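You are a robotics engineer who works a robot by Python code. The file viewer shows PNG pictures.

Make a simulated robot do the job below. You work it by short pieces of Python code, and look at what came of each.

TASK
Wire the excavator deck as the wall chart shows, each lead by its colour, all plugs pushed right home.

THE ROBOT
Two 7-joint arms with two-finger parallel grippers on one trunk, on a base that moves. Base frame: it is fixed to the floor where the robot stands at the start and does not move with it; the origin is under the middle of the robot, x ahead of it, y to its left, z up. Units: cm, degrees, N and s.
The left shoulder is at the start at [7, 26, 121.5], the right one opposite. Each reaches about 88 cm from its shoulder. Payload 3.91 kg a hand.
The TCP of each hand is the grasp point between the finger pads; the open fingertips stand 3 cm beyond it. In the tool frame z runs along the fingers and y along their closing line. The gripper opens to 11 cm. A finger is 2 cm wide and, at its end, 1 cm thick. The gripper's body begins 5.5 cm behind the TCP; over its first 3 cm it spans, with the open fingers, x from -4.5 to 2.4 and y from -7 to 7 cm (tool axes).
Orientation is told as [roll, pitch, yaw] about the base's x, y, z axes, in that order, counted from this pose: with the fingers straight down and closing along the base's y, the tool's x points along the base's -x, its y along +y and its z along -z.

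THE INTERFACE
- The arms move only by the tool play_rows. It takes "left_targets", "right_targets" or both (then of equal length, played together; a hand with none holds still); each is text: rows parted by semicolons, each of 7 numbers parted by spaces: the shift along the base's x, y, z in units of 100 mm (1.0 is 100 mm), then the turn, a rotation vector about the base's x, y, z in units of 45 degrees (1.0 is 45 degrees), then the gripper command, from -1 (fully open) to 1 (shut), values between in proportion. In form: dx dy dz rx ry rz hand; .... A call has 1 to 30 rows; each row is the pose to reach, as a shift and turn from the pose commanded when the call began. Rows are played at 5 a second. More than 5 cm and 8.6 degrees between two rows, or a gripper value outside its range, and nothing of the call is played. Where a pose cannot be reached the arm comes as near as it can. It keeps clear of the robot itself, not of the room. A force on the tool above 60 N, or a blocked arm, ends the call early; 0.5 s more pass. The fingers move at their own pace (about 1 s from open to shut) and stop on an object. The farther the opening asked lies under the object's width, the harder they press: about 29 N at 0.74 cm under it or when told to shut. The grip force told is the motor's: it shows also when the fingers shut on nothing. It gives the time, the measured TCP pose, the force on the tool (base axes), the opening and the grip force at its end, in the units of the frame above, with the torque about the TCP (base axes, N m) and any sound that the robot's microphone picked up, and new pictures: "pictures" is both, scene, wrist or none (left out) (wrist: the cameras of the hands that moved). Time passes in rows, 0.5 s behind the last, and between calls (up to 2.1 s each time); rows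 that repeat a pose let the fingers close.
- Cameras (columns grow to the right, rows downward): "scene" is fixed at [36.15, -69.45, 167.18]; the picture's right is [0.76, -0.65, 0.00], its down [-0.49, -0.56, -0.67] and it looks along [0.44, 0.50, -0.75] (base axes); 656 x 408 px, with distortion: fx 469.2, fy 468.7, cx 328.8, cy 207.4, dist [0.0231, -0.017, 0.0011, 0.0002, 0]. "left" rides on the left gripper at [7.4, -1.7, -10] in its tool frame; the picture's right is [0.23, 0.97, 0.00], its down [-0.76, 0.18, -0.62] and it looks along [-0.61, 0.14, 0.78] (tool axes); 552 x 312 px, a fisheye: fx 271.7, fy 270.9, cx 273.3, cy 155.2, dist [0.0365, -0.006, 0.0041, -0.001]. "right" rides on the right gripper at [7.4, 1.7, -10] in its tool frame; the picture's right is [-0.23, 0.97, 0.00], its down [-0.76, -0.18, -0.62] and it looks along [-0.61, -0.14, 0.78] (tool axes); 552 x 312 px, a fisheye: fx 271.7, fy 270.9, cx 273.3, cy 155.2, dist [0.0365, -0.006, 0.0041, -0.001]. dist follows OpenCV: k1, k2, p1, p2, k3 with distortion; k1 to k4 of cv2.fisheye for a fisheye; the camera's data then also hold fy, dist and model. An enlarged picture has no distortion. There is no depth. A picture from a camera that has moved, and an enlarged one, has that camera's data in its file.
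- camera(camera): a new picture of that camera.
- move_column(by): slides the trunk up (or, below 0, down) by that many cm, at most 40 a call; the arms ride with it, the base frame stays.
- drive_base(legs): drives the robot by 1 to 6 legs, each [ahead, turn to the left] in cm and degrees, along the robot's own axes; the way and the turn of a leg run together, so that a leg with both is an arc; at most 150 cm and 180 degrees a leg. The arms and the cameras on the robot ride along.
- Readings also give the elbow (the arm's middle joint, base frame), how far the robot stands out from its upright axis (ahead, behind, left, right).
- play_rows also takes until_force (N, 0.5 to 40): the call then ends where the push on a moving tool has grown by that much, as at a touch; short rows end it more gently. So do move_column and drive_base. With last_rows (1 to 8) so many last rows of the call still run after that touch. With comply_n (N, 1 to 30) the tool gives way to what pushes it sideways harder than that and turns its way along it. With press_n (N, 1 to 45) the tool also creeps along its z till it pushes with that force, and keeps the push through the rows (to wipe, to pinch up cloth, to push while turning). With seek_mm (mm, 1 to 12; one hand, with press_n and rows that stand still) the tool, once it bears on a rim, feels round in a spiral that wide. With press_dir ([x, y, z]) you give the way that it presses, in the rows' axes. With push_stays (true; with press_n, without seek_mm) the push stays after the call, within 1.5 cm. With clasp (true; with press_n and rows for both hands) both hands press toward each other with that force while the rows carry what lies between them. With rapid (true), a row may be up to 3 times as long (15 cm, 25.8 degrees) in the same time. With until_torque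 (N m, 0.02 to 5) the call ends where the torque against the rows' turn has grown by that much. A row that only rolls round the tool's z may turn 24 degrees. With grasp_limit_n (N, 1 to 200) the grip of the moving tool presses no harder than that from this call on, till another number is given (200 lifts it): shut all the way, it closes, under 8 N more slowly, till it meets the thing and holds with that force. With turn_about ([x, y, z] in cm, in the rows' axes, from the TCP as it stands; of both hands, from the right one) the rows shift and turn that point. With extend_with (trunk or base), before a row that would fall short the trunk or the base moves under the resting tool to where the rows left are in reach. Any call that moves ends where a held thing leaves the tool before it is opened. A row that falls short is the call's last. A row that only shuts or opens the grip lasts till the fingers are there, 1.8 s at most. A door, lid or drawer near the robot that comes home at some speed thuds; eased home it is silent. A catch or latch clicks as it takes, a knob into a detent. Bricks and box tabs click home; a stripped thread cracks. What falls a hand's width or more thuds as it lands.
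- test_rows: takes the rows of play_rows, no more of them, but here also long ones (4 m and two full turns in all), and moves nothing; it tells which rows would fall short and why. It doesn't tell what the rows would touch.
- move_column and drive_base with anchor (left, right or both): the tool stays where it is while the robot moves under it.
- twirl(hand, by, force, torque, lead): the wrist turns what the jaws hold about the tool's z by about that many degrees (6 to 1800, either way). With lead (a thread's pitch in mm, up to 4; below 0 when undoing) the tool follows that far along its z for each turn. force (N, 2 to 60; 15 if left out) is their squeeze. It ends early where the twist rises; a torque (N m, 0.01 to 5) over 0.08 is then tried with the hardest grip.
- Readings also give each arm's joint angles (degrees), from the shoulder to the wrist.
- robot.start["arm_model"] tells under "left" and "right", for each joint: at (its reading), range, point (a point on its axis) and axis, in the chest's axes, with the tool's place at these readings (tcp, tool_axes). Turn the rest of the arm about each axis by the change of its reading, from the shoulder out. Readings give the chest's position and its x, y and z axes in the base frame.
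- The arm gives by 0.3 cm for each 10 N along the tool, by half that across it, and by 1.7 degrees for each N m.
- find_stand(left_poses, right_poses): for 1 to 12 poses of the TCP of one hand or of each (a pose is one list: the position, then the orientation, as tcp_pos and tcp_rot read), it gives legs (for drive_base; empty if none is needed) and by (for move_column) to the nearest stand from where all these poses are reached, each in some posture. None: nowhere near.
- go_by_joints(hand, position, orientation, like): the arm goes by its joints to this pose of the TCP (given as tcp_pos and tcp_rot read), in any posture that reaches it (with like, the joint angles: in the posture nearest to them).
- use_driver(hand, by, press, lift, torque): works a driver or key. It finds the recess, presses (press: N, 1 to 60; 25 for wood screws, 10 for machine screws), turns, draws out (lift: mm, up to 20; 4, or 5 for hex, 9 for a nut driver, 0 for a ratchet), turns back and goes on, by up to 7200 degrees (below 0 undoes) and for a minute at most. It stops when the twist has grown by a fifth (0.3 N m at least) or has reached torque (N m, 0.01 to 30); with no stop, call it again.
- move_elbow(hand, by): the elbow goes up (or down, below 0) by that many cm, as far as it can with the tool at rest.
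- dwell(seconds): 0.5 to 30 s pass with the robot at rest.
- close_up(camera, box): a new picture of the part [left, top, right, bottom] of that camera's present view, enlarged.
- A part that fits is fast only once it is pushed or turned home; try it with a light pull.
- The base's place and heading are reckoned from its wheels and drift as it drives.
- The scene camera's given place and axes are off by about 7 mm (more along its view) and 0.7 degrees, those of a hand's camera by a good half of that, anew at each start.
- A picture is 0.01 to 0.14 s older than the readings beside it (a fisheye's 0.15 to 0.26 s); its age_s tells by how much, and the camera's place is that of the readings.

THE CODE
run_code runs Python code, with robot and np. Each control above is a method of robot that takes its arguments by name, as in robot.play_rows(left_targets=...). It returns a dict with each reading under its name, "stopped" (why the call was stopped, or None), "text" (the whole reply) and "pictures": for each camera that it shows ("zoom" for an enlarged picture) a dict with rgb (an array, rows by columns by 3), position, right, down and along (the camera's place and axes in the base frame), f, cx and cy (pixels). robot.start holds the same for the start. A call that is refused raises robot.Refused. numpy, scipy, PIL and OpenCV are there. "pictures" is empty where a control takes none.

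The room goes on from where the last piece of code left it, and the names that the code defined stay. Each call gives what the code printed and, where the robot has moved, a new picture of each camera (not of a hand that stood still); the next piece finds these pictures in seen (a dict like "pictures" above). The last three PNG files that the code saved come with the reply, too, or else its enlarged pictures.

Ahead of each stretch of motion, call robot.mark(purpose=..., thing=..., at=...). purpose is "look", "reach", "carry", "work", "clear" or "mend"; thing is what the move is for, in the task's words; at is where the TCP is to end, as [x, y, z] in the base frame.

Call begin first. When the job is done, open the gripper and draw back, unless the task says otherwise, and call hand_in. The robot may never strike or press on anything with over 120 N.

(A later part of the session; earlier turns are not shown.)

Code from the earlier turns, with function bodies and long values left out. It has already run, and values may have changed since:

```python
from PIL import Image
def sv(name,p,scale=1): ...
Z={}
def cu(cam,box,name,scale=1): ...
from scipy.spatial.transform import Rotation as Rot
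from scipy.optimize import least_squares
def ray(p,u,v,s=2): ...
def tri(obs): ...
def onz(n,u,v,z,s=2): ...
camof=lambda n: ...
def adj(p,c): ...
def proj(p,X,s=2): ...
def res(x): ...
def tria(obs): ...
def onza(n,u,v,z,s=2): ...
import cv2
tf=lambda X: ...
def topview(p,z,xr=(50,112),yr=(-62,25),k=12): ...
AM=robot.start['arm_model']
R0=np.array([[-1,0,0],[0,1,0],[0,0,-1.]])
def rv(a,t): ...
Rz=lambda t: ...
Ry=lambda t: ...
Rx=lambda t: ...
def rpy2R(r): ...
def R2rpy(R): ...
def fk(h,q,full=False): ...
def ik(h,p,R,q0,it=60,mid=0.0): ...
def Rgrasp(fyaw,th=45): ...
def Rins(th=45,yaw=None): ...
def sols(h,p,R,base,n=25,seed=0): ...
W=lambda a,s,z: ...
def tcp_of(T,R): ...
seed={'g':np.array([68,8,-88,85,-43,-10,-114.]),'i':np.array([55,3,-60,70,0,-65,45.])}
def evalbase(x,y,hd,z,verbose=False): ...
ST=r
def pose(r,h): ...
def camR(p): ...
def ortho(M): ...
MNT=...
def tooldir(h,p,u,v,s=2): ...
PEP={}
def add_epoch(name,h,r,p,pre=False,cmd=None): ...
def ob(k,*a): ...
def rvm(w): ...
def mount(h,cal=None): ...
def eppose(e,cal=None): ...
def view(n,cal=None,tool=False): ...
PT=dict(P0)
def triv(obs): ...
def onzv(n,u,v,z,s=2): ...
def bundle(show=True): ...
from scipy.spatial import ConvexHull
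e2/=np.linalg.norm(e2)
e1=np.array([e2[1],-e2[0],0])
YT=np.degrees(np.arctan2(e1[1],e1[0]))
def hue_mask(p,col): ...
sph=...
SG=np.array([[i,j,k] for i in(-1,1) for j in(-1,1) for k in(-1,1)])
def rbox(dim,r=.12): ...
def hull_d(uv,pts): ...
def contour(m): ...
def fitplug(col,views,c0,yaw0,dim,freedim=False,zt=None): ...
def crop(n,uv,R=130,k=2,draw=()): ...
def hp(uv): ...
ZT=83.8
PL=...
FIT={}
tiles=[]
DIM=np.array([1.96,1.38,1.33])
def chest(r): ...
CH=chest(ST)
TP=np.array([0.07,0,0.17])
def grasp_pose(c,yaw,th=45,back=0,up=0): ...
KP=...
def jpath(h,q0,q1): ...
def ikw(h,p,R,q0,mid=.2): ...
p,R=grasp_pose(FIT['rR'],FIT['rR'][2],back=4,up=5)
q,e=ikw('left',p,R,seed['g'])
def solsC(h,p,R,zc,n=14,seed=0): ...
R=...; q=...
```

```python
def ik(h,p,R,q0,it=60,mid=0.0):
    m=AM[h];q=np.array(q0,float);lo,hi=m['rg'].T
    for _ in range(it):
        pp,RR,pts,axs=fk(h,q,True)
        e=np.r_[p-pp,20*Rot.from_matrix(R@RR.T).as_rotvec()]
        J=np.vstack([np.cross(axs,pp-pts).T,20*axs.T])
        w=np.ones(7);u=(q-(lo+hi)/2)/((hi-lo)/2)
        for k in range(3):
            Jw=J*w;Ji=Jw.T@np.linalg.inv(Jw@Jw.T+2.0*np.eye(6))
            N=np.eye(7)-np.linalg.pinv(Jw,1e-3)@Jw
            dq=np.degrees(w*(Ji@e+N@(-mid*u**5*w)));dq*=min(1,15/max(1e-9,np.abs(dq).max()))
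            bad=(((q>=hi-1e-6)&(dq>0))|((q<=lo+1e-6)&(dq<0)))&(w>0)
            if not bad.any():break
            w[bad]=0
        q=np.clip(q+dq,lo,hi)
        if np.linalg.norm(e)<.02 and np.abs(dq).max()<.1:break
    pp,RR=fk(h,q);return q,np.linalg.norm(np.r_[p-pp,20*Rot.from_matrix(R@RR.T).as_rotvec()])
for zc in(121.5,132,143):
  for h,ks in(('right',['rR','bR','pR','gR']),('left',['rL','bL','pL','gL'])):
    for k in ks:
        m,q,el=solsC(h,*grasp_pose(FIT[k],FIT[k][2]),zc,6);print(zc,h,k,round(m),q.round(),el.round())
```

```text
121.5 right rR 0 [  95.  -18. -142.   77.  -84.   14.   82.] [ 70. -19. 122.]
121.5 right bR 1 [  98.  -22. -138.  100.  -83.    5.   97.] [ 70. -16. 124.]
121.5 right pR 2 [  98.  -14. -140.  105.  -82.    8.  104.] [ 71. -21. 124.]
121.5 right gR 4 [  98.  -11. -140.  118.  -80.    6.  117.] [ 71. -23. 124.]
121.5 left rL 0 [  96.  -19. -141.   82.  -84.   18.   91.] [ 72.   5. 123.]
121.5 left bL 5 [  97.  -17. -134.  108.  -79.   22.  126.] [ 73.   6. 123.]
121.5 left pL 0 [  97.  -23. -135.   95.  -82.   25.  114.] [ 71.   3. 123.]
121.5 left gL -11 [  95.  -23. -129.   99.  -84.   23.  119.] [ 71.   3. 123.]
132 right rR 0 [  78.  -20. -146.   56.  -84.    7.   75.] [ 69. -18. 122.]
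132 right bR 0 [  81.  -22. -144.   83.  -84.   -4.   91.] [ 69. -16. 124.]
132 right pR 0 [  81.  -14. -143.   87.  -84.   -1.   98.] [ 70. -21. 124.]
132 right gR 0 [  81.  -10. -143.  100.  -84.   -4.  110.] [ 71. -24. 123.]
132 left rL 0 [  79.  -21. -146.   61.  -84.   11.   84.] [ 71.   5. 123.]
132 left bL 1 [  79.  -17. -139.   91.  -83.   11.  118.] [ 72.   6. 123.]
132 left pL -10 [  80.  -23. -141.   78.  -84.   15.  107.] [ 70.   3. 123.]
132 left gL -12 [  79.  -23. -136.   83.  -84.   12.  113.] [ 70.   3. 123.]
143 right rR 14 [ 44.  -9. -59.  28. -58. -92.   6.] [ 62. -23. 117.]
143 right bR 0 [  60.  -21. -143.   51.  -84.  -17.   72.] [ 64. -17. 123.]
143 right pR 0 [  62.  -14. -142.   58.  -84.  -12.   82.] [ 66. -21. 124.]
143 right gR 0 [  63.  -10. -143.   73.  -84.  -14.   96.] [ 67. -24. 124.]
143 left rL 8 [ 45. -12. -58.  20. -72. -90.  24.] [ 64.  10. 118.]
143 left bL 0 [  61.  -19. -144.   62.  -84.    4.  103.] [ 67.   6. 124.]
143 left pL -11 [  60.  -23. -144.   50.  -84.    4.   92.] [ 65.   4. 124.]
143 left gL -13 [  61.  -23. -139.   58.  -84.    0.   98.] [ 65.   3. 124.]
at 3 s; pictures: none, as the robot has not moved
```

```python
def YP(yaw,pitch):return Rz(yaw)@Ry(pitch)@R0
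def Rgrasp(fyaw,th=45):return YP(fyaw,-th)
def Rins(th=45,yaw=None):return YP((YT if yaw is None else yaw)+180,90-th)
print(Rgrasp(-100),Rins())
for zc in(121.5,130,137):
  for h,ks,ss in(('left',['rR','bR','pR','gR'],['POWER','A','BOOM','SLEW']),('right',['rL','bL','pL','gL'],['PACK','B','C','TRACK'])):
    for k in ks:
        m,q,el=solsC(h,*grasp_pose(FIT[k],FIT[k][2]),zc,2);print(zc,h,k,round(m),q.round(),el.round())
    for k in ss:
        R=Rins();m,q,el=solsC(h,PT[k]+[0,0,1]-3*R[:,2],R,zc,4);print(zc,h,k,round(m),q.round(),el.round())
# gripper outline in tool frame
t,R=eppose('L1');V=view('s2_hand')
def onplane_tool(V,u,v,ax,val,t,R):
    o,d=ray(V,u,v);o=R.T@(o-t);d=R.T@d;return o+d*(val-o[ax])/d[ax]
for nm,u,v,ax,val in[('block top corner',870,205,0,-4.5),('rail low',716,482,0,2.4),('rail low far',868,436,0,-2.4),('tipR',757,762,1,-6.5),('cam low',464,325,2,-10),('cam c',432,255,1,-2.0)]:
    print(nm,onplane_tool(V,u,v,ax,val,t,R))
t,R=eppose('L0');V=view('s_robot')
for nm,u,v in[('block top',512,97),('block bottom',528,152)]:print(nm,onplane_tool(V,u,v,0,-4.5,t,R))
t,R=eppose('R0');V=view('s_mid')
for nm,u,v in[('block top',166,268),('block bottom',216,405),('block top far',62,150)]:print(nm,onplane_tool(V,u,v,0,-4.5,t,R))
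```

```text
[[ 0.12  0.98 -0.12]
 [ 0.7  -0.17 -0.7 ]
 [-0.71  0.   -0.71]] [[ 0.7  -0.17  0.7 ]
 [-0.12 -0.98 -0.12]
 [ 0.71  0.   -0.71]]
121.5 left rR 27 [ 66.   4. -83.  80. -45. -11.  66.] [ 73.  19. 106.]
121.5 left bR 31 [ 58.   8. -82. 103. -47. -38.  84.] [ 71.  22. 102.]
121.5 left pR 24 [ 61.   1. -84.  93. -46. -27.  75.] [ 71.  17. 103.]
121.5 left gR 18 [ 59.  -5. -85.  94. -47. -31.  76.] [ 70.  13. 102.]
121.5 left POWER 16 [ 37.   3. -49. 102. -40. -99. -89.] [63. 20. 93.]
121.5 left A 16 [ 41.  -0. -53.  97. -40. -99. -84.] [64. 18. 94.]
121.5 left BOOM 29 [  45.    6.  -51.   88.  -20.  -86. -105.] [66. 21. 96.]
121.5 left SLEW 14 [ 75.  -9. -86.  60. -65. -58. -31.] [ 73.  10. 112.]
121.5 right rL 28 [ 66.   5. -85.  85. -46.  -9.  65.] [ 69. -33. 106.]
121.5 right bL 28 [ 62.   5. -88. 104. -48. -19.  70.] [ 68. -32. 104.]
121.5 right pL 29 [ 63.  12. -87. 105. -48. -16.  68.] [ 67. -37. 105.]
121.5 right gL 19 [ 61.  17. -87. 115. -48. -22.  72.] [ 66. -40. 103.]
121.5 right PACK 14 [  49.   -9.  -61.   73.   -5.  -80. -118.] [ 64. -23.  98.]
121.5 right B 24 [  31.    6.  -36.  107.  -46.  -91. -101.] [ 55. -33.  90.]
121.5 right C 24 [  27.    7.  -28.  110.  -48.  -90. -107.] [ 53. -34.  89.]
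121.5 right TRACK 36 [  37.   14.  -25.   93.  -48.  -73. -109.] [ 58. -40.  94.]
130 left rR 24 [ 57.   1. -82.  68. -41. -10.  52.] [ 70.  17. 109.]
130 left bR 32 [ 46.   9. -81.  93. -35. -36.  62.] [ 66.  23. 104.]
130 left pR 23 [ 49.   0. -82.  82. -39. -26.  57.] [ 67.  17. 106.]
130 left gR 19 [ 46.  -4. -83.  83. -39. -30.  56.] [ 65.  14. 104.]
130 left POWER 29 [  42.   10.  -81.   93.   26.  -86. -122.] [ 64.  24. 102.]
130 left A 27 [  43.    4.  -82.   88.   29.  -86. -124.] [ 64.  20. 103.]
130 left BOOM 30 [ 67.   7. -92.  74. -49. -61. -41.] [ 73.  21. 115.]
130 left SLEW 15 [  46.   -8.  -67.   60.   10.  -71. -119.] [ 65.  12. 105.]
130 right rL 26 [ 56.   3. -83.  73. -42.  -9.  50.] [ 66. -31. 109.]
130 right bL 28 [ 50.   5. -86.  93. -45. -20.  52.] [ 63. -32. 106.]
130 right pL 34 [ 51.  11. -85.  94. -45. -16.  52.] [ 63. -36. 107.]
130 right gL 30 [ 48.  17. -84. 104. -44. -22.  53.] [ 61. -40. 105.]
130 right PACK 14 [  47.   -9.  -69.   62.   -1.  -68. -113.] [ 63. -23. 106.]
130 right B 34 [  36.   17.  -66.  100.    1.  -78. -117.] [ 56. -40. 101.]
130 right C 34 [ 64.  21. -94. 100. -49. -66. -42.] [ 66. -43. 114.]
130 right TRACK 49 [ 65.  28. -91.  85. -31. -49. -67.] [ 64. -47. 115.]
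137 left rR 20 [ 51.  -3. -83.  54. -36.  -4.  41.] [ 67.  15. 114.]
137 left bR 30 [ 40.   7. -82.  82. -25. -30.  49.] [ 63.  22. 108.]
137 left pR 21 [ 43.  -2. -83.  70. -32. -21.  44.] [ 64.  16. 110.]
137 left gR 17 [ 39.  -6. -83.  71. -31. -25.  42.] [ 62.  14. 108.]
137 left POWER 31 [  38.    8.  -82.   83.   28.  -76. -121.] [ 62.  23. 107.]
137 left A 25 [  38.    2.  -83.   77.   27.  -75. -120.] [ 62.  19. 107.]
137 left BOOM 28 [ 60.   5. -96.  65. -29. -58. -56.] [ 71.  20. 118.]
137 left SLEW 12 [ 57. -11. -91.  43. -22. -56. -68.] [ 68.   9. 117.]
137 right rL 22 [ 50.  -1. -84.  60. -38.  -4.  39.] [ 63. -28. 113.]
137 right bL 27 [ 42.   4. -85.  81. -41. -17.  38.] [ 60. -31. 109.]
137 right pL 32 [ 44.   9. -84.  82. -41. -13.  39.] [ 60. -35. 110.]
137 right gL 39 [ 40.  16. -84.  92. -39. -18.  40.] [ 58. -39. 109.]
137 right PACK 11 [  46.  -12.  -76.   47.    2.  -56. -109.] [ 62. -21. 112.]
137 right B 40 [  36.   17.  -76.   89.   10.  -68. -116.] [ 56. -39. 108.]
137 right C 42 [  58.   21. -102.   92.  -19.  -64.  -65.] [ 64. -43. 117.]
137 right TRACK 48 [ 58.  25. -94.  76. -17. -45. -77.] [ 63. -45. 118.]
block top corner [-4.5  -1.74 -9.11]
rail low [ 2.4  -6.42 -5.85]
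rail low far [-2.4  -5.66 -5.32]
tipR [ 0.9  -6.5   3.04]
cam low [  7.72  -3.53 -10.  ]
cam c [  7.78  -2.   -11.04]
block top [-4.5  -1.48 -9.17]
block bottom [-4.5  -1.39 -5.82]
block top [-4.5  -0.92 -8.71]
block bottom [-4.5  -1.34 -5.79]
block top far [-4.5   1.69 -8.89]
at 3 s; pictures: none, as the robot has not moved
```

```python
from scipy.interpolate import PchipInterpolator, BSpline
TH=47
def R2yp(R,yaw_near):
    y=R[:,1];yaw=np.degrees(np.arctan2(-y[0],y[1]));yaw+=360*round((yaw_near-yaw)/360)
    M=Rz(-yaw)@R@R0.T;return yaw,np.degrees(np.arctan2(M[0,2],M[0,0]))
def wp(T,yaw,pitch,w):return np.r_[T,yaw,pitch,w].astype(float)
def wpose(w):R=YP(w[3],w[4]);return w[:3]-3*R[:,2],R
CMD={};CW={}
for h,e in(('left','L1'),('right','R1')):
    t,R=eppose(e);yaw,pit=R2yp(R,0);CW[h]=wp(t+3*R[:,2],yaw,pit,11);CMD[h]=(t,R);print(h,CW[h])
def spline(ws,vmax=3.0,rmax=7.0,n=None,ramp=3):
    ws=np.array(ws);k=min(3,len(ws)-1);m=len(ws)
    kn=np.r_[np.zeros(k),np.linspace(0,1,m-k+1),np.ones(k)]
    D=BSpline(kn,ws,k)(np.linspace(0,1,400));d=np.diff(D,axis=0)
    P=np.array([wpose(w)[0] for w in D])
    c=np.r_[0,np.cumsum(np.maximum(np.maximum(np.linalg.norm(np.diff(P,axis=0),axis=1)/vmax,np.hypot(d[:,3],d[:,4])/rmax),1e-6))]
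    if n is None:n=int(np.ceil(c[-1]+ramp))
    v=np.minimum(1,np.minimum((np.arange(n)+1)/(ramp+1),(n-np.arange(n))/(ramp+1)));u=np.cumsum(v)/v.sum()*c[-1]
    return np.array([np.interp(u,c,D[:,j]) for j in range(6)]).T
def rowstr(h,S):
    t0,Rr=CMD[h];out=[]
    for w in S:
        t,R=wpose(w);d=(t-t0)/10;r=Rot.from_matrix(R@Rr.T).as_rotvec(degrees=True)/45
        out.append(' '.join(f'{v:.4f}' for v in np.r_[d,r,np.clip(1-2*w[5]/11,-1,1)]))
    return '; '.join(out)
LAST={};LOG=[]
def brief(r,hs):
    print('t',r['t'],'stopped:',r['stopped'],'chest',r.get('chest position'))
    for h in hs:
        t,R=pose(r,h);T=t+3*R[:,2]
        print(h,'T',T,'Ttab',tf(T),'err',T-CW[h][:3],'rot err',Rot.from_matrix(R@CMD[h][1].T).as_rotvec(degrees=True),'F',r[h+'_ft_force'],'M',r[h+'_moment'],'w',r[h+'_width'],r[h+'_grip_force'],'q',np.round(r[h+'_joint angles']),'elb',tf(np.array(r[h+'_elbow'])).round())
    known=('t:','left_','right_','trunk travel','robot x','stands out','chest')
    for l in r['text'].split('\n'):
        if not l.startswith(known) or 'mean' in l:print('  >',l)
def play(left=None,right=None,**kw):
    global CH
    a={h+'_targets':rowstr(h,S) for h,S in(('left',left),('right',right)) if S is not None}
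    r=robot.play_rows(**a,**kw);hs=[]
    for h,S in(('left',left),('right',right)):
        if S is None:continue
        hs.append(h);CW[h]=np.array(S[-1]);CMD[h]=wpose(CW[h]);LAST[h]=r
    CH=chest(r);brief(r,hs);LOG.append(r['text']);return r
def resync(h,r,dz=0):
    t,R=pose(r,h);CW[h][:3]=t+3*R[:,2]+[0,0,dz];CMD[h]=wpose(CW[h])
def test(left=None,right=None):
    print(robot.test_rows(**{h+'_targets':rowstr(h,S) for h,S in(('left',left),('right',right)) if S is not None})['text'])
def clear(S):
    for w in S[::max(1,len(S)//8)].tolist()+[S[-1]]:
        t,R=wpose(np.array(w));K=KP@R.T+t;print('  T',tf(np.array(w[:3])).round(1),np.round(w[3:]),'max a %.1f min z %.1f s %.0f..%.0f'%((K@e1).max(),K[:,2].min(),(K@e2).min(),(K@e2).max()))
KP=np.array([[x,y,z] for x in(-2.4,2.4) for y in(-7,7) for z in(-5.5,-9.5)]+[[-4.5,y,z] for y in(-1.7,1.7) for z in(-5.8,-9)]+[[x,y,3] for x in(-1,1) for y in(-2.5,2.5)]+[[8+1.8*np.cos(a),y,-11+1.8*np.sin(a)] for y in(-3.5,3.5) for a in np.arange(8)*np.pi/4])
def gwp(x,w=3.6,up=0,back=0,th=None):
    th=TH if th is None else th
    T=np.array([x[0],x[1],ZT+DIM[2]/2])+Rz(x[2])@TP
    return wp(T+[0,0,up]-back*Rz(x[2])[:,0],x[2],-th,w)
TP=np.array([0.09,0,0.19])
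g1=gwp(FIT['rR'],up=3.5,back=1)
S=spline([CW['left'],wp(W(84,-8,103),-50,-15,7),wp(g1[:3]+[0,2,6],g1[3],g1[4],3.6),g1]);print(len(S));clear(S);test(left=S)
```

```text
left [ 89.37 -13.95 113.11 -14.68   0.11  11.  ]
right [ 64.32 -51.56 105.85 -14.83   0.14  11.  ]
18
  T [ 90.2   1.4 112.7] [-16.  -1.  11.] max a 94.7 min z 112.7 s -6..9
  T [ 88.8  -0.8 110.6] [-24.  -4.  10.] max a 93.0 min z 110.5 s -8..7
  T [ 86.9  -4.2 107.5] [-36. -10.   9.] max a 90.8 min z 107.3 s -11..4
  T [ 85.2  -7.6 104.5] [-48. -16.   8.] max a 89.4 min z 104.2 s -13..3
  T [ 83.5 -10.9 101.7] [-60. -23.   7.] max a 88.2 min z 101.3 s -15..2
  T [ 82.1 -14.4  98.8] [-71. -30.   6.] max a 87.2 min z 98.3 s -16..1
  T [ 80.7 -17.9  95.6] [-83. -37.   5.] max a 86.4 min z 95.0 s -19..-1
  T [ 79.4 -21.6  91.8] [-94. -44.   4.] max a 86.0 min z 91.1 s -23..-4
  T [ 79.1 -23.6  88.8] [-99. -47.   4.] max a 86.0 min z 88.1 s -24..-6
  T [ 79.1 -23.9  88.2] [-99. -47.   4.] max a 86.0 min z 87.4 s -25..-6
every row is in reach
at 3 s; pictures: scene
```

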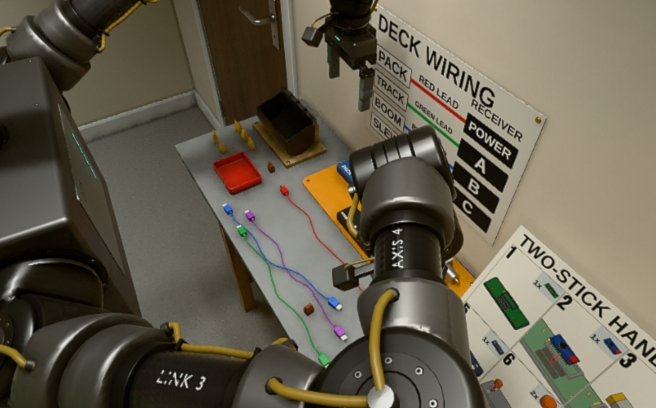

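```python
def iwp(h,k,up=0,w=0,th=None):
    th=TH if th is None else th
    yaw=YT+(-180 if h=='left' else 180)
    # plug frame at insertion: forward=-z, plug top faces the robot
    T=PT[k]+[0,0,DIM[0]/2-TP[0]+up]-e1*TP[2]
    return wp(T,yaw,90-th,w)
def carry(h,g,k,up=2.0,H=8):
    i=iwp(h,k,up)
    a=g.copy();a[2]+=H*.6;a[5]=0
    m=(g+i)/2;m[2]=ZT+H+2;m[5]=0
    b=i.copy();b[2]+=H*.4;g=g.copy();g[5]=0
    return [g,a,m,b,i]
for h,seq in(('left',[('rR','POWER'),('pR','SLEW'),('gR','A'),('bR','BOOM')]),('right',[('rL','PACK'),('bL','B'),('pL','C'),('gL','TRACK')])):
    for pl,k in seq:
        g=gwp(FIT[pl]);A=spline([CW[h],(CW[h]+g)/2+[0,0,5,0,0,0],g],n=8,ramp=0);B=spline(carry(h,g,k,0),n=12,ramp=0)
        print(h,pl,k,end=': ');test(**{h:np.vstack([A,B])})
```

```text
left rR POWER: every row is in reach
left pR SLEW: left hand would fall short: row 14, 15, 16, 17, 18, 19 (row 14: joint 2 at its end (1 is at the shoulder); short by 1.8 cm and 10.0 degrees; another posture of the arm reaches the last pose; with extend_with the robot looks for a place from which the rows are in reach)
left gR A: every row is in reach
left bR BOOM: every row is in reach
right rL PACK: right hand would fall short: row 13, 14, 15, 16, 17, 18, 19, 20 (row 13: joint 2 at its end (1 is at the shoulder); short by 0.7 cm and 5.0 degrees; another posture of the arm reaches the last pose; with extend_with the robot looks for a place from which the rows are in reach)
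right bL B: right hand would fall short: row 20 (row 20: joint 5, 7 at its end (1 is at the shoulder); short by 1.4 cm and 153.0 degrees; another posture of the arm reaches the last pose; with extend_with the robot looks for a place from which the rows are in reach)
right pL C: right hand would fall short: row 20 (row 20: joint 5, 7 at its end (1 is at the shoulder); short by 1.5 cm and 152.0 degrees; another posture of the arm reaches the last pose; with extend_with the robot looks for a place from which the rows are in reach)
right gL TRACK: right hand would fall short: row 20 (row 20: joint 5, 7 at its end (1 is at the shoulder); short by 1.3 cm and 116.0 degrees; another posture of the arm reaches the last pose; with extend_with the robot looks for a place from which the rows are in reach)
at 3 s; pictures: scene
```

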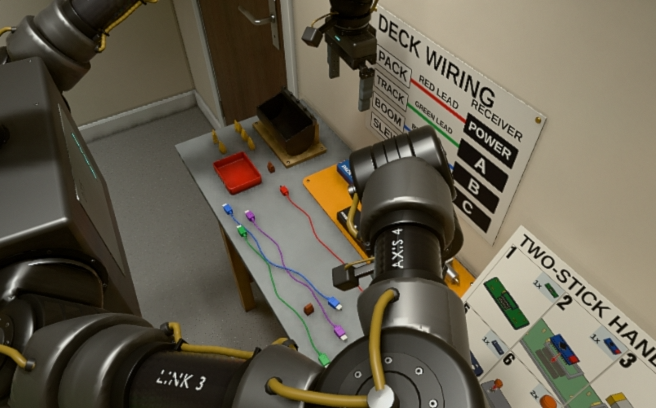

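```python
def rowstr(h,S):
    t0,Rr=CMD[h];out=[];prev=np.zeros(3)
    for w in S:
        t,R=wpose(w);d=(t-t0)/10;r=Rot.from_matrix(R@Rr.T).as_rotvec(degrees=True);n=np.linalg.norm(r)
        if n>90:
            r2=r*(n-360)/n
            if np.linalg.norm(r2-prev)<np.linalg.norm(r-prev):r=r2
        prev=r
        out.append(' '.join(f'{v:.4f}' for v in np.r_[d,r/45,np.clip(1-2*w[5]/11,-1,1)]))
    return '; '.join(out)
def carry(h,g,k,up=2.0,H=8,kw=1.0,i=None):
    i=iwp(h,k,up) if i is None else i;g=g.copy();g[5]=0
    a=g.copy();a[2]+=H*.7
    b=i.copy();b[2]+=H*.45
    zs=(wpose(g)[1][:,2]+wpose(i)[1][:,2])/2
    m=(g+i)/2;m[2]=ZT+H+3;m[:2]-=kw*21*zs[:2]
    return [g,a,m,b,i]
SEQ={'left':[('rR','PACK'),('pR','SLEW'),('gR','A'),('bR','BOOM')],'right':[('rL','POWER'),('bL','B'),('pL','C'),('gL','TRACK')]}
for h,seq in SEQ.items():
    for pl,k in seq:
        g=gwp(FIT[pl]);A=spline([CW[h],(CW[h]+g)/2+[0,0,5,0,0,0],g],n=8,ramp=0);B=spline(carry(h,g,k,0),n=16,ramp=0)
        print(h,pl,k,tf(B[8,:3]),end=': ');test(**{h:np.vstack([A,B])})
        for zc in(121.5,130):
            c=CH[0].copy();c[2]=zc;q=np.array([60,5,-84,90,-45,-20,65.]);ms=[];lo,hi=AM[h]['rg'].T
            for w in B:
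                t,R=wpose(w);q,e=ik(h,CH[1].T@(t-c),CH[1].T@R,q,it=12,mid=.3);ms.append(round(np.minimum(q-lo,hi-q).min()) if e<.3 else -1)
            print('    ',zc,ms,q.round())
```

```text
left rR PACK [84.93 -6.17 92.77]: every row is in reach
     121.5 [28, 28, 27, 26, 23, 21, 19, 18, 16, 15, 14, 13, 13, 13, 14, 18] [  86.   13. -106.   91.  -66.  -47.  -10.]
     130 [26, 27, 26, 25, 23, 20, 18, 17, 15, 14, 13, 12, 12, 13, 17, 32] [ 70.  15. -96.  83. -52. -57. -34.]
left pR SLEW [ 81.16 -16.68  92.77]: every row is in reach
     121.5 [24, 23, 22, 19, 16, 13, 9, 5, 2, 0, 0, 0, 1, 3, 7, 12] [ 79. -11. -94.  59. -67. -49. -24.]
     130 [24, 23, 21, 18, 15, 12, 8, 5, 2, 0, 0, 0, 2, 5, 10, 14] [ 64.  -9. -85.  54. -43. -60. -53.]
left gR A [ 73.98 -15.21  92.78]: every row is in reach
     121.5 [19, 19, 18, 17, 15, 13, 11, 9, 7, 5, 4, 4, 5, 6, 8, 8] [  93.  -11. -118.   91.  -76.  -38.   22.]
     130 [20, 19, 18, 17, 15, 12, 10, 8, 6, 5, 4, 4, 5, 7, 7, 10] [  73.   -6. -106.   80.  -74.  -57.    1.]
left bR BOOM [81.42 -8.58 92.77]: every row is in reach
     121.5 [31, 28, 27, 26, 24, 22, 20, 18, 16, 14, 13, 12, 11, 11, 12, 17] [  85.    3. -105.   81.  -67.  -45.  -11.]
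     130 [33, 31, 27, 25, 24, 21, 19, 17, 15, 13, 12, 10, 10, 11, 15, 29] [ 70.   6. -95.  73. -53. -56. -34.]
right rL POWER [79.72 -2.5  92.78]: every row is in reach
     121.5 [29, 28, 26, 24, 21, 19, 16, 14, 12, 11, 10, 10, 10, 12, 12, 12] [  91.   -5. -113.   96.  -72.  -45.    8.]
     130 [27, 27, 25, 23, 20, 18, 15, 13, 11, 10, 10, 10, 10, 10, 11, 20] [  70.    1. -100.   87.  -64.  -61.  -19.]
right bL B [74.26 -5.72 92.78]: every row is in reach
     121.5 [29, 28, 28, 26, 25, 23, 21, 19, 18, 17, 16, 15, 14, 13, 13, 15] [  91.    7. -113.  105.  -69.  -48.    3.]
     130 [29, 29, 27, 26, 24, 22, 20, 18, 17, 15, 14, 13, 12, 12, 13, 26] [  71.   13. -101.   96.  -58.  -62.  -25.]
right pL C [75.62 -9.82 92.78]: every row is in reach
     121.5 [32, 29, 28, 27, 25, 23, 21, 20, 18, 17, 16, 15, 14, 14, 14, 16] [  89.   14. -112.  108.  -68.  -50.   -2.]
     130 [36, 30, 27, 26, 24, 22, 20, 18, 17, 16, 15, 14, 13, 13, 15, 31] [  70.   19. -100.   99.  -53.  -62.  -32.]
right gL TRACK [ 79.03 -15.7   92.77]: every row is in reach
     121.5 [27, 28, 28, 26, 24, 22, 20, 19, 18, 16, 16, 15, 15, 17, 22, 32] [ 79.  28. -94.  93. -52. -45. -46.]
     130 [36, 30, 27, 26, 24, 22, 20, 18, 17, 16, 15, 15, 16, 20, 31, 49] [ 66.  27. -90.  85. -35. -48. -64.]
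at 3 s; pictures: scene
```

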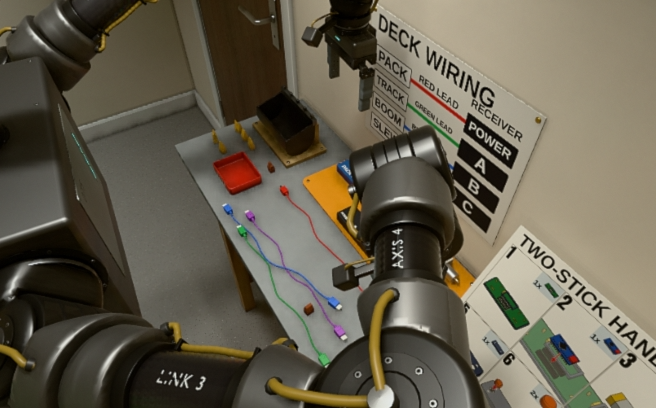

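```python
def mark(purpose,thing,w):robot.mark(purpose=purpose,thing=thing,at=[round(float(v),1) for v in wpose(w)[0]])
def fishproj(p,X):
    d=np.asarray(X)-p['position'];x,y,z=d@p['right'],d@p['down'],d@p['along'];r=np.hypot(x,y);th=np.arctan2(r,z);k=p['dist']
    td=th*(1+k[0]*th**2+k[1]*th**4+k[2]*th**6+k[3]*th**8);return np.array([p['cx']+p['f']*td*x/r,p['cy']+p['fy']*td*y/r])
NE=[1]
def epoch(h,r=None):
    r=r or LAST[h];NE[0]+=1;e=h[0].upper()+str(NE[0]);p=robot.camera(camera=h)['pictures'][h];add_epoch(e,h,r,p);CUR[h]=(e,p);return e
CUR={}
def look(h,X,half,name,save=True):
    e,p=CUR[h];t,R=eppose(e);mt,mR=mount(h);Rc=R@mR
    u,v=fishproj(dict(p,position=t+R@mt,right=Rc[:,0],down=Rc[:,1],along=Rc[:,2]),X)
    box=[int(max(0,u-half)),int(max(0,v-half)),int(min(552,u+half)),int(min(312,v+half))]
    q=robot.close_up(camera=h,box=box)['pictures']['zoom'];Z[name]=q;PEP[name]=e
    q['wb']=np.array([1.36,.8]) if h=='right' else np.array([1.07,.88])
    if save:sv(name+'.png',q,2)
    return q
g1=gwp(FIT['rR'],up=3.0,back=0.5)
S=spline([CW['left'],wp(W(84,-8,103),-50,-15,7),wp(g1[:3]+[0,2,6],g1[3],g1[4],3.6),g1])
mark('reach','the red lead\'s right plug',gwp(FIT['rR']))
r=play(left=S)
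e=epoch('left');look('left',np.r_[FIT['rR'][:2],85.5],50,'g1')
M=rbox(DIM)@Rz(FIT['rR'][2]).T+np.r_[FIT['rR'][:2],ZT+DIM[2]/2];uv=proj(view('g1'),M)
Image.fromarray(crop('g1',uv.mean(0),R=250,draw=[(hp(uv),(255,255,0))])).save('ov.png')
```

```text
t 7.3 stopped: None chest [28.12, -8.16, 121.54]
left T [ 73.36 -37.74  87.62] Ttab [ 78.81 -24.42  87.62] err [-0.29  0.   -0.03] rot err [-0.17  0.23 -0.09] F [-0.4, -0.5, 0.2] M [0.01, 0.0, 0.0] w 3.6 0.1 q [  89.    2. -120.   88.  -12.   -1.   92.] elb [ 76.  17. 119.]
  > left joints allow a turn about the tool's z of: [280.0, -130.0]
at 7 s; pictures: scene, left, g1.png, ov.png
```

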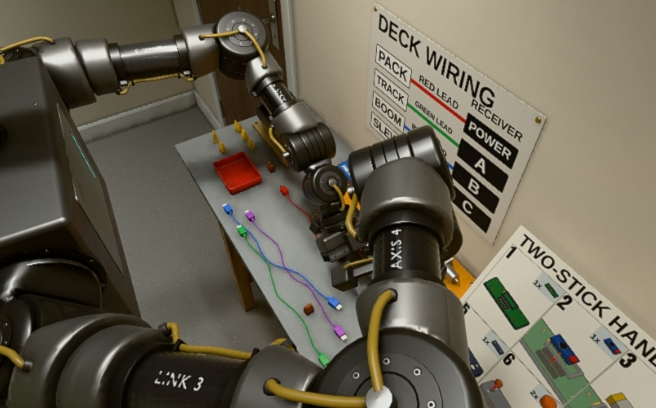

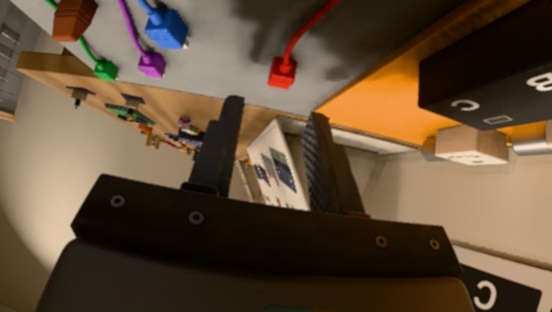

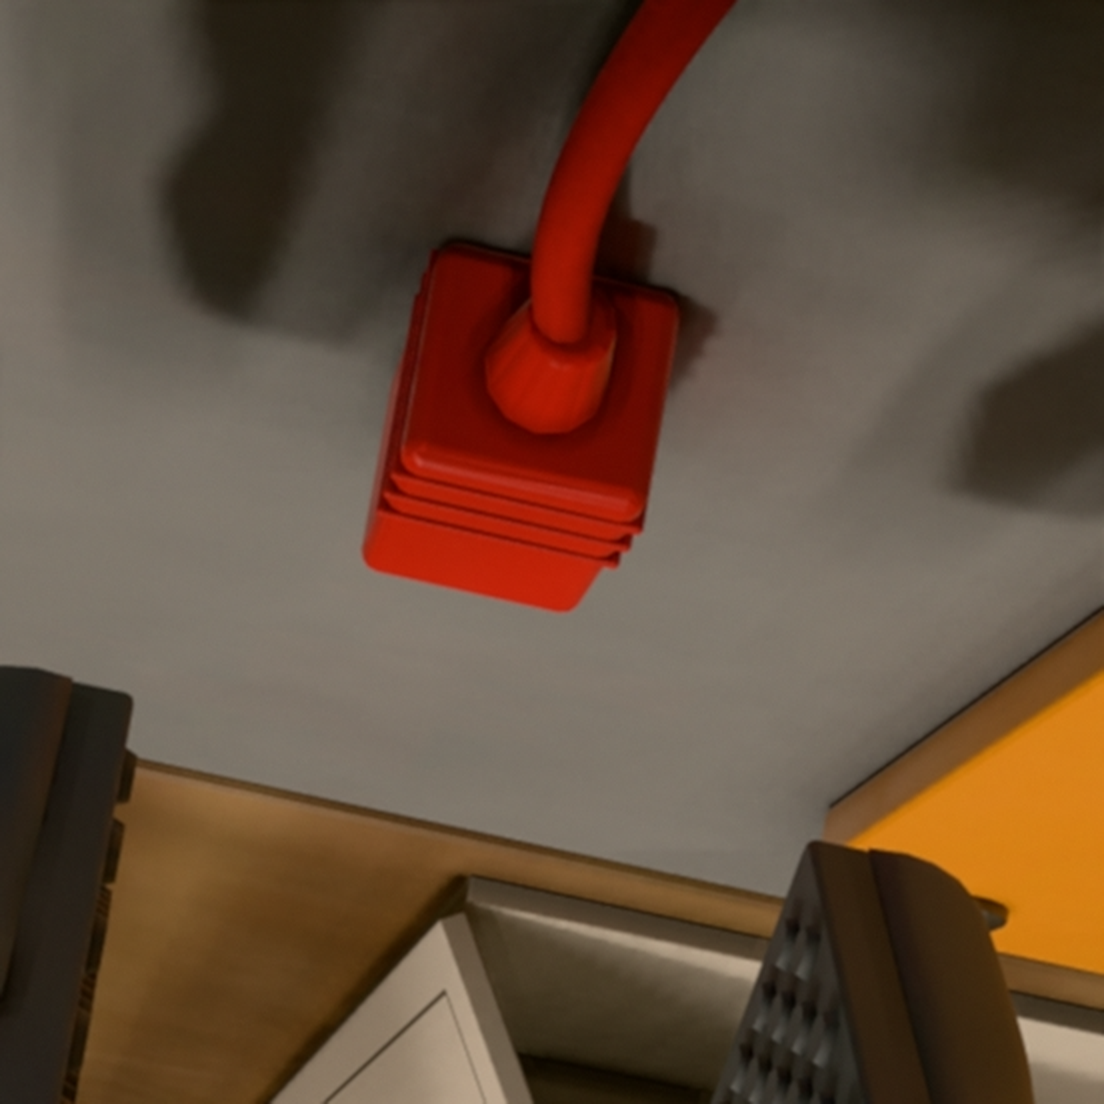

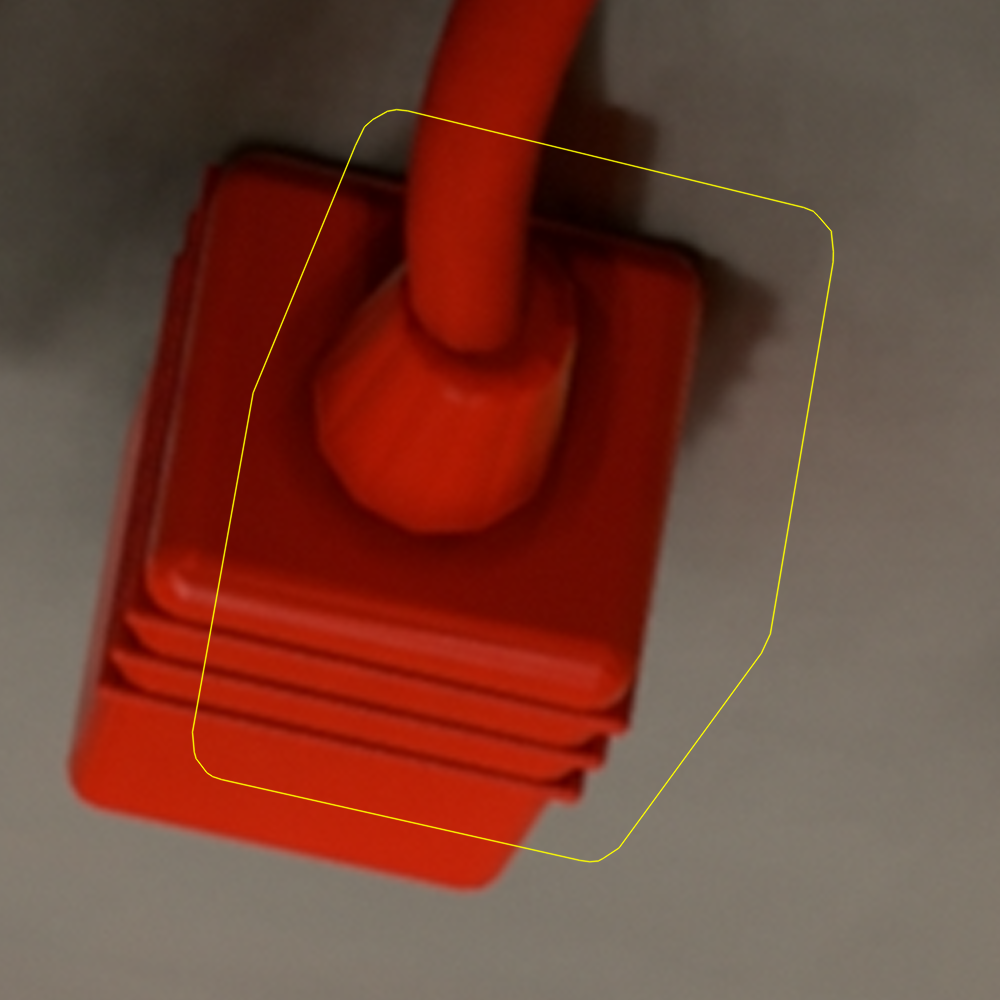

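```python
def epinfo(h):
    e,p=CUR[h];r=LAST[h];t,R=pose(r,h);Rp=ortho(camR(p))@MNT[h][1].T;tp=p['position']-Rp@MNT[h][0]
    f=lambda A:Rot.from_matrix(A@CMD[h][1].T).as_rotvec(degrees=True)
    print('read-cmd',t-CMD[h][0],f(R),' pic-cmd',tp-CMD[h][0],f(Rp))
epinfo('left')
def fit3(col,n,x0,sig=(.15,.15,.15,3),z0=None):
    C=contour(hue_mask(Z[n],col));V=view(n);x0=np.r_[x0[:3],ZT if z0 is None else z0];x=x0.copy();sg=np.array([sig[0],sig[1],sig[3],sig[2]])
    model=lambda x:rbox(DIM)@Rz(x[2]).T+[x[0],x[1],x[3]+DIM[2]/2]
    ppc=np.ptp(proj(V,model(x)),axis=0).mean()/2
    for th in(.6,.3,.12,.06,.03):
        sel=C[np.abs(hull_d(proj(V,model(x)),C))<th*ppc];k=np.sqrt(12/len(sel))
        def res(x):
            d=(hull_d(proj(V,model(x)),sel)+.5);s=th*ppc/4
            return np.r_[np.sign(d)*np.sqrt(np.log1p((d/s)**2))*k,(x-x0)/sg/max(1,s/1.5)]
        x=least_squares(res,x).x
    return x,hp(proj(V,model(x)))
x,uv=fit3('red','g1',FIT['rR']);print(x,x-np.r_[FIT['rR'][:3],ZT])
x2,uv2=fit3('red','g1',FIT['rR'],sig=(1,1,1,5));print(x2,x2-np.r_[FIT['rR'][:3],ZT])
Image.fromarray(crop('g1',uv.mean(0),R=250,draw=[(uv,(255,255,0))])).save('ov.png')
look('left',PT['C'],40,'g1c');look('left',np.r_[FIT['pR'][:2],84.5],70,'g1p')
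for n,X in(('g1c',PT['C']),):print(proj(view(n),X))
for k,c in(('pR','purple'),('bR','blue'),('gR','green')):
    x,uv=fit3(c,'g1p',FIT[k]);print(k,x-np.r_[FIT[k][:3],ZT])
```

```text
read-cmd [-0.28  0.01 -0.04] [-0.17  0.23 -0.09]  pic-cmd [-0.42  0.1  -0.02] [-0.19  0.14  0.05]
[ 73.25 -38.21 -98.44  83.93] [-0.34 -0.06  0.59  0.13]
[ 73.25 -38.21 -98.44  83.93] [-0.34 -0.06  0.58  0.13]
[458.07 603.42]
pR [-0.29  0.11 -0.71  0.18]
bR [-0.3   0.07 -0.34  0.21]
gR [-0.3   0.   -0.63  0.12]
at 7 s; pictures: ov.png, g1c.png, g1p.png
```

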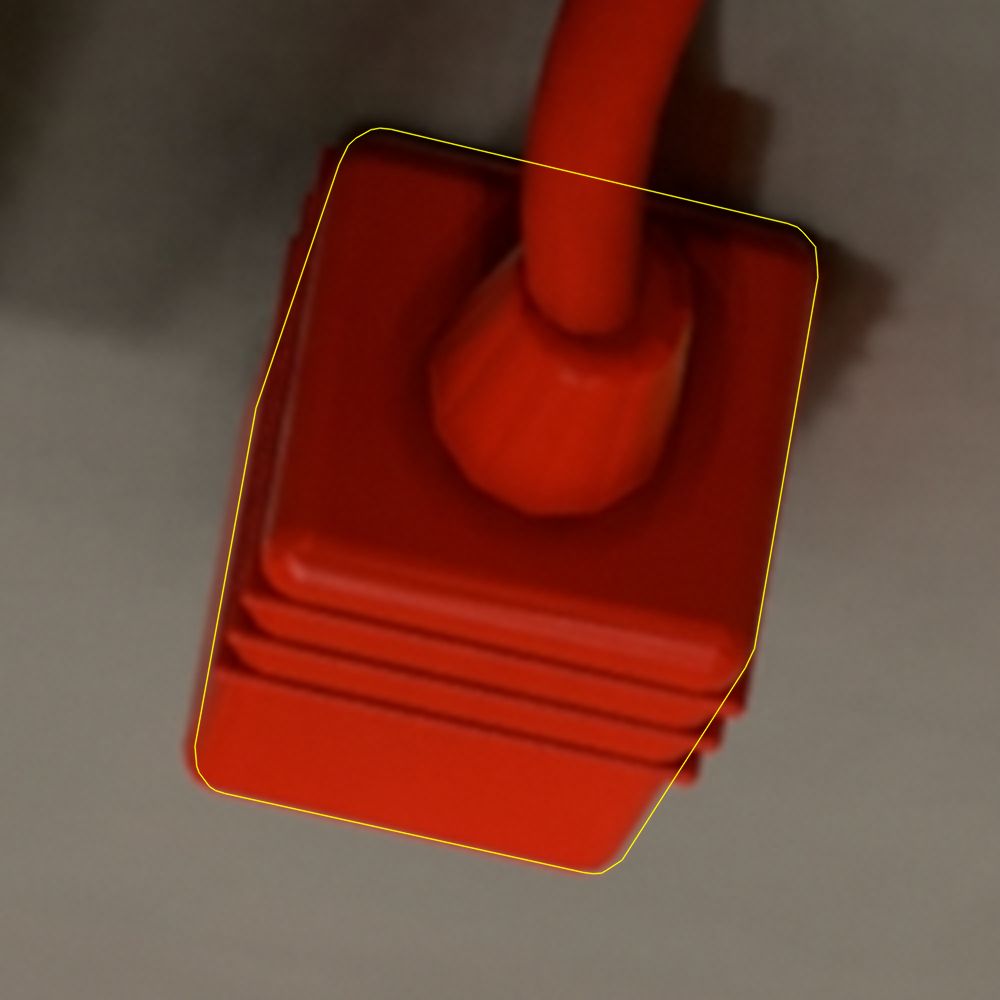

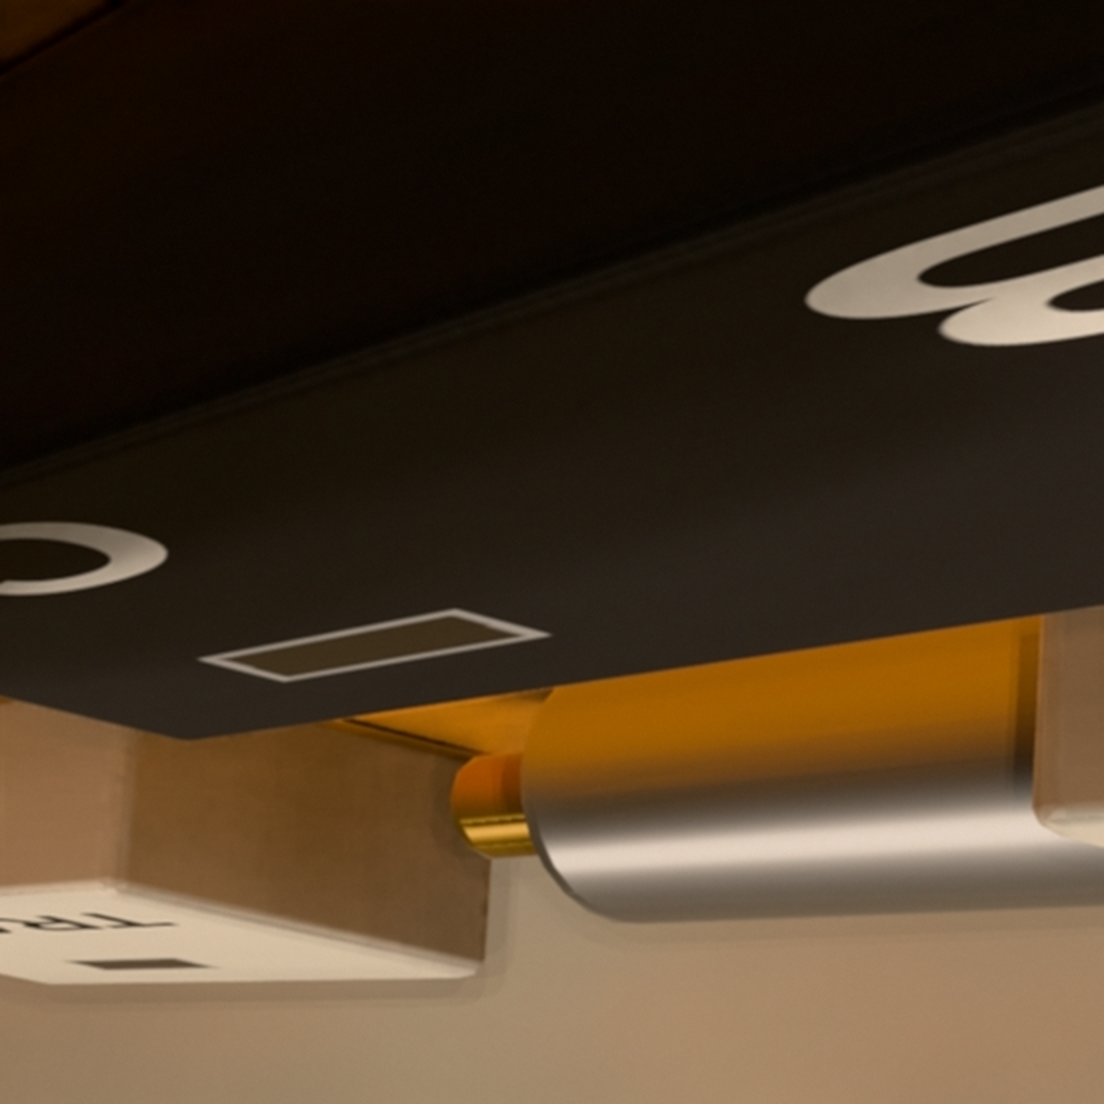

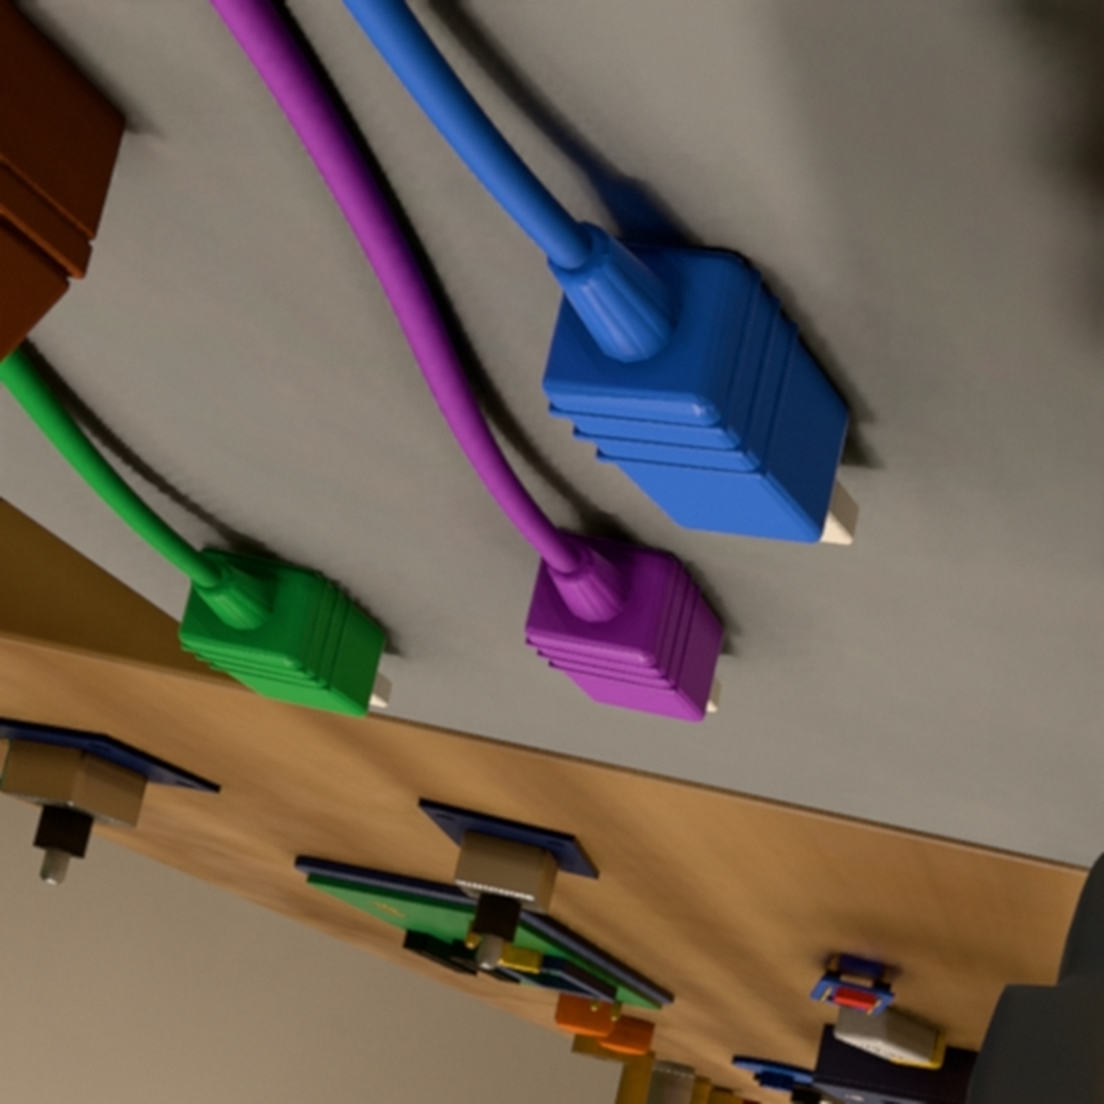

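```python
Vt=view('g1',tool=True);print(proj(Vt,[.97,-1.82,3]),proj(Vt,[.97,1.82,3]),'seen (132,696),(810,840)')
def to_cmd(h,w):
    # target given in the frame of the present picture -> commanded frame
    t,R=eppose(CUR[h][0]);T=t+3*R[:,2];w=w.copy();w[:3]+=CW[h][:3]-T;return w
def grab(h,x,thing,w=3.6):
    g=gwp(x,w=w);g[2]+=x[3]-ZT;g=to_cmd(h,g);mark('reach',thing,g)
    S=spline([CW[h],g+[0,0,1.2,0,0,0],g],vmax=1.0,ramp=2)
    c=g.copy();c[5]=0
    return play(**{h:np.vstack([S,g,c,c,c])})
x=np.array([73.25,-38.21,-98.7,83.95])
r=grab('left',x,"the red lead's right plug")
e=epoch('left');epinfo('left');t,R=eppose(e);look('left',t+3*R[:,2],45,'g2')
```

```text
[142.99 695.63] [800.81 835.25] seen (132,696),(810,840)
t 9.6 stopped: None chest [28.12, -8.17, 121.54]
left T [ 73.35 -38.36  84.84] Ttab [ 78.9  -25.03  84.84] err [-0.24 -0.02  0.02] rot err [-0.17  0.23 -0.42] F [-0.1, 0.0, -0.2] M [-0.03, -0.01, 0.0] w 1.3 29.3 q [  86.    0. -121.   84.  -12.   -1.   89.] elb [ 75.  16. 117.]
  > left_mean force: [-0.06, -0.02, 0.19]
  > right_mean force: [0.1, 0.06, -0.11]
  > left joints allow a turn about the tool's z of: [280.0, -140.0]
read-cmd [-0.21 -0.01  0.01] [-0.17  0.23 -0.42]  pic-cmd [-0.35  0.11  0.12] [-0.21  0.09 -0.18]
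at 10 s; pictures: scene, left, g2.png
```

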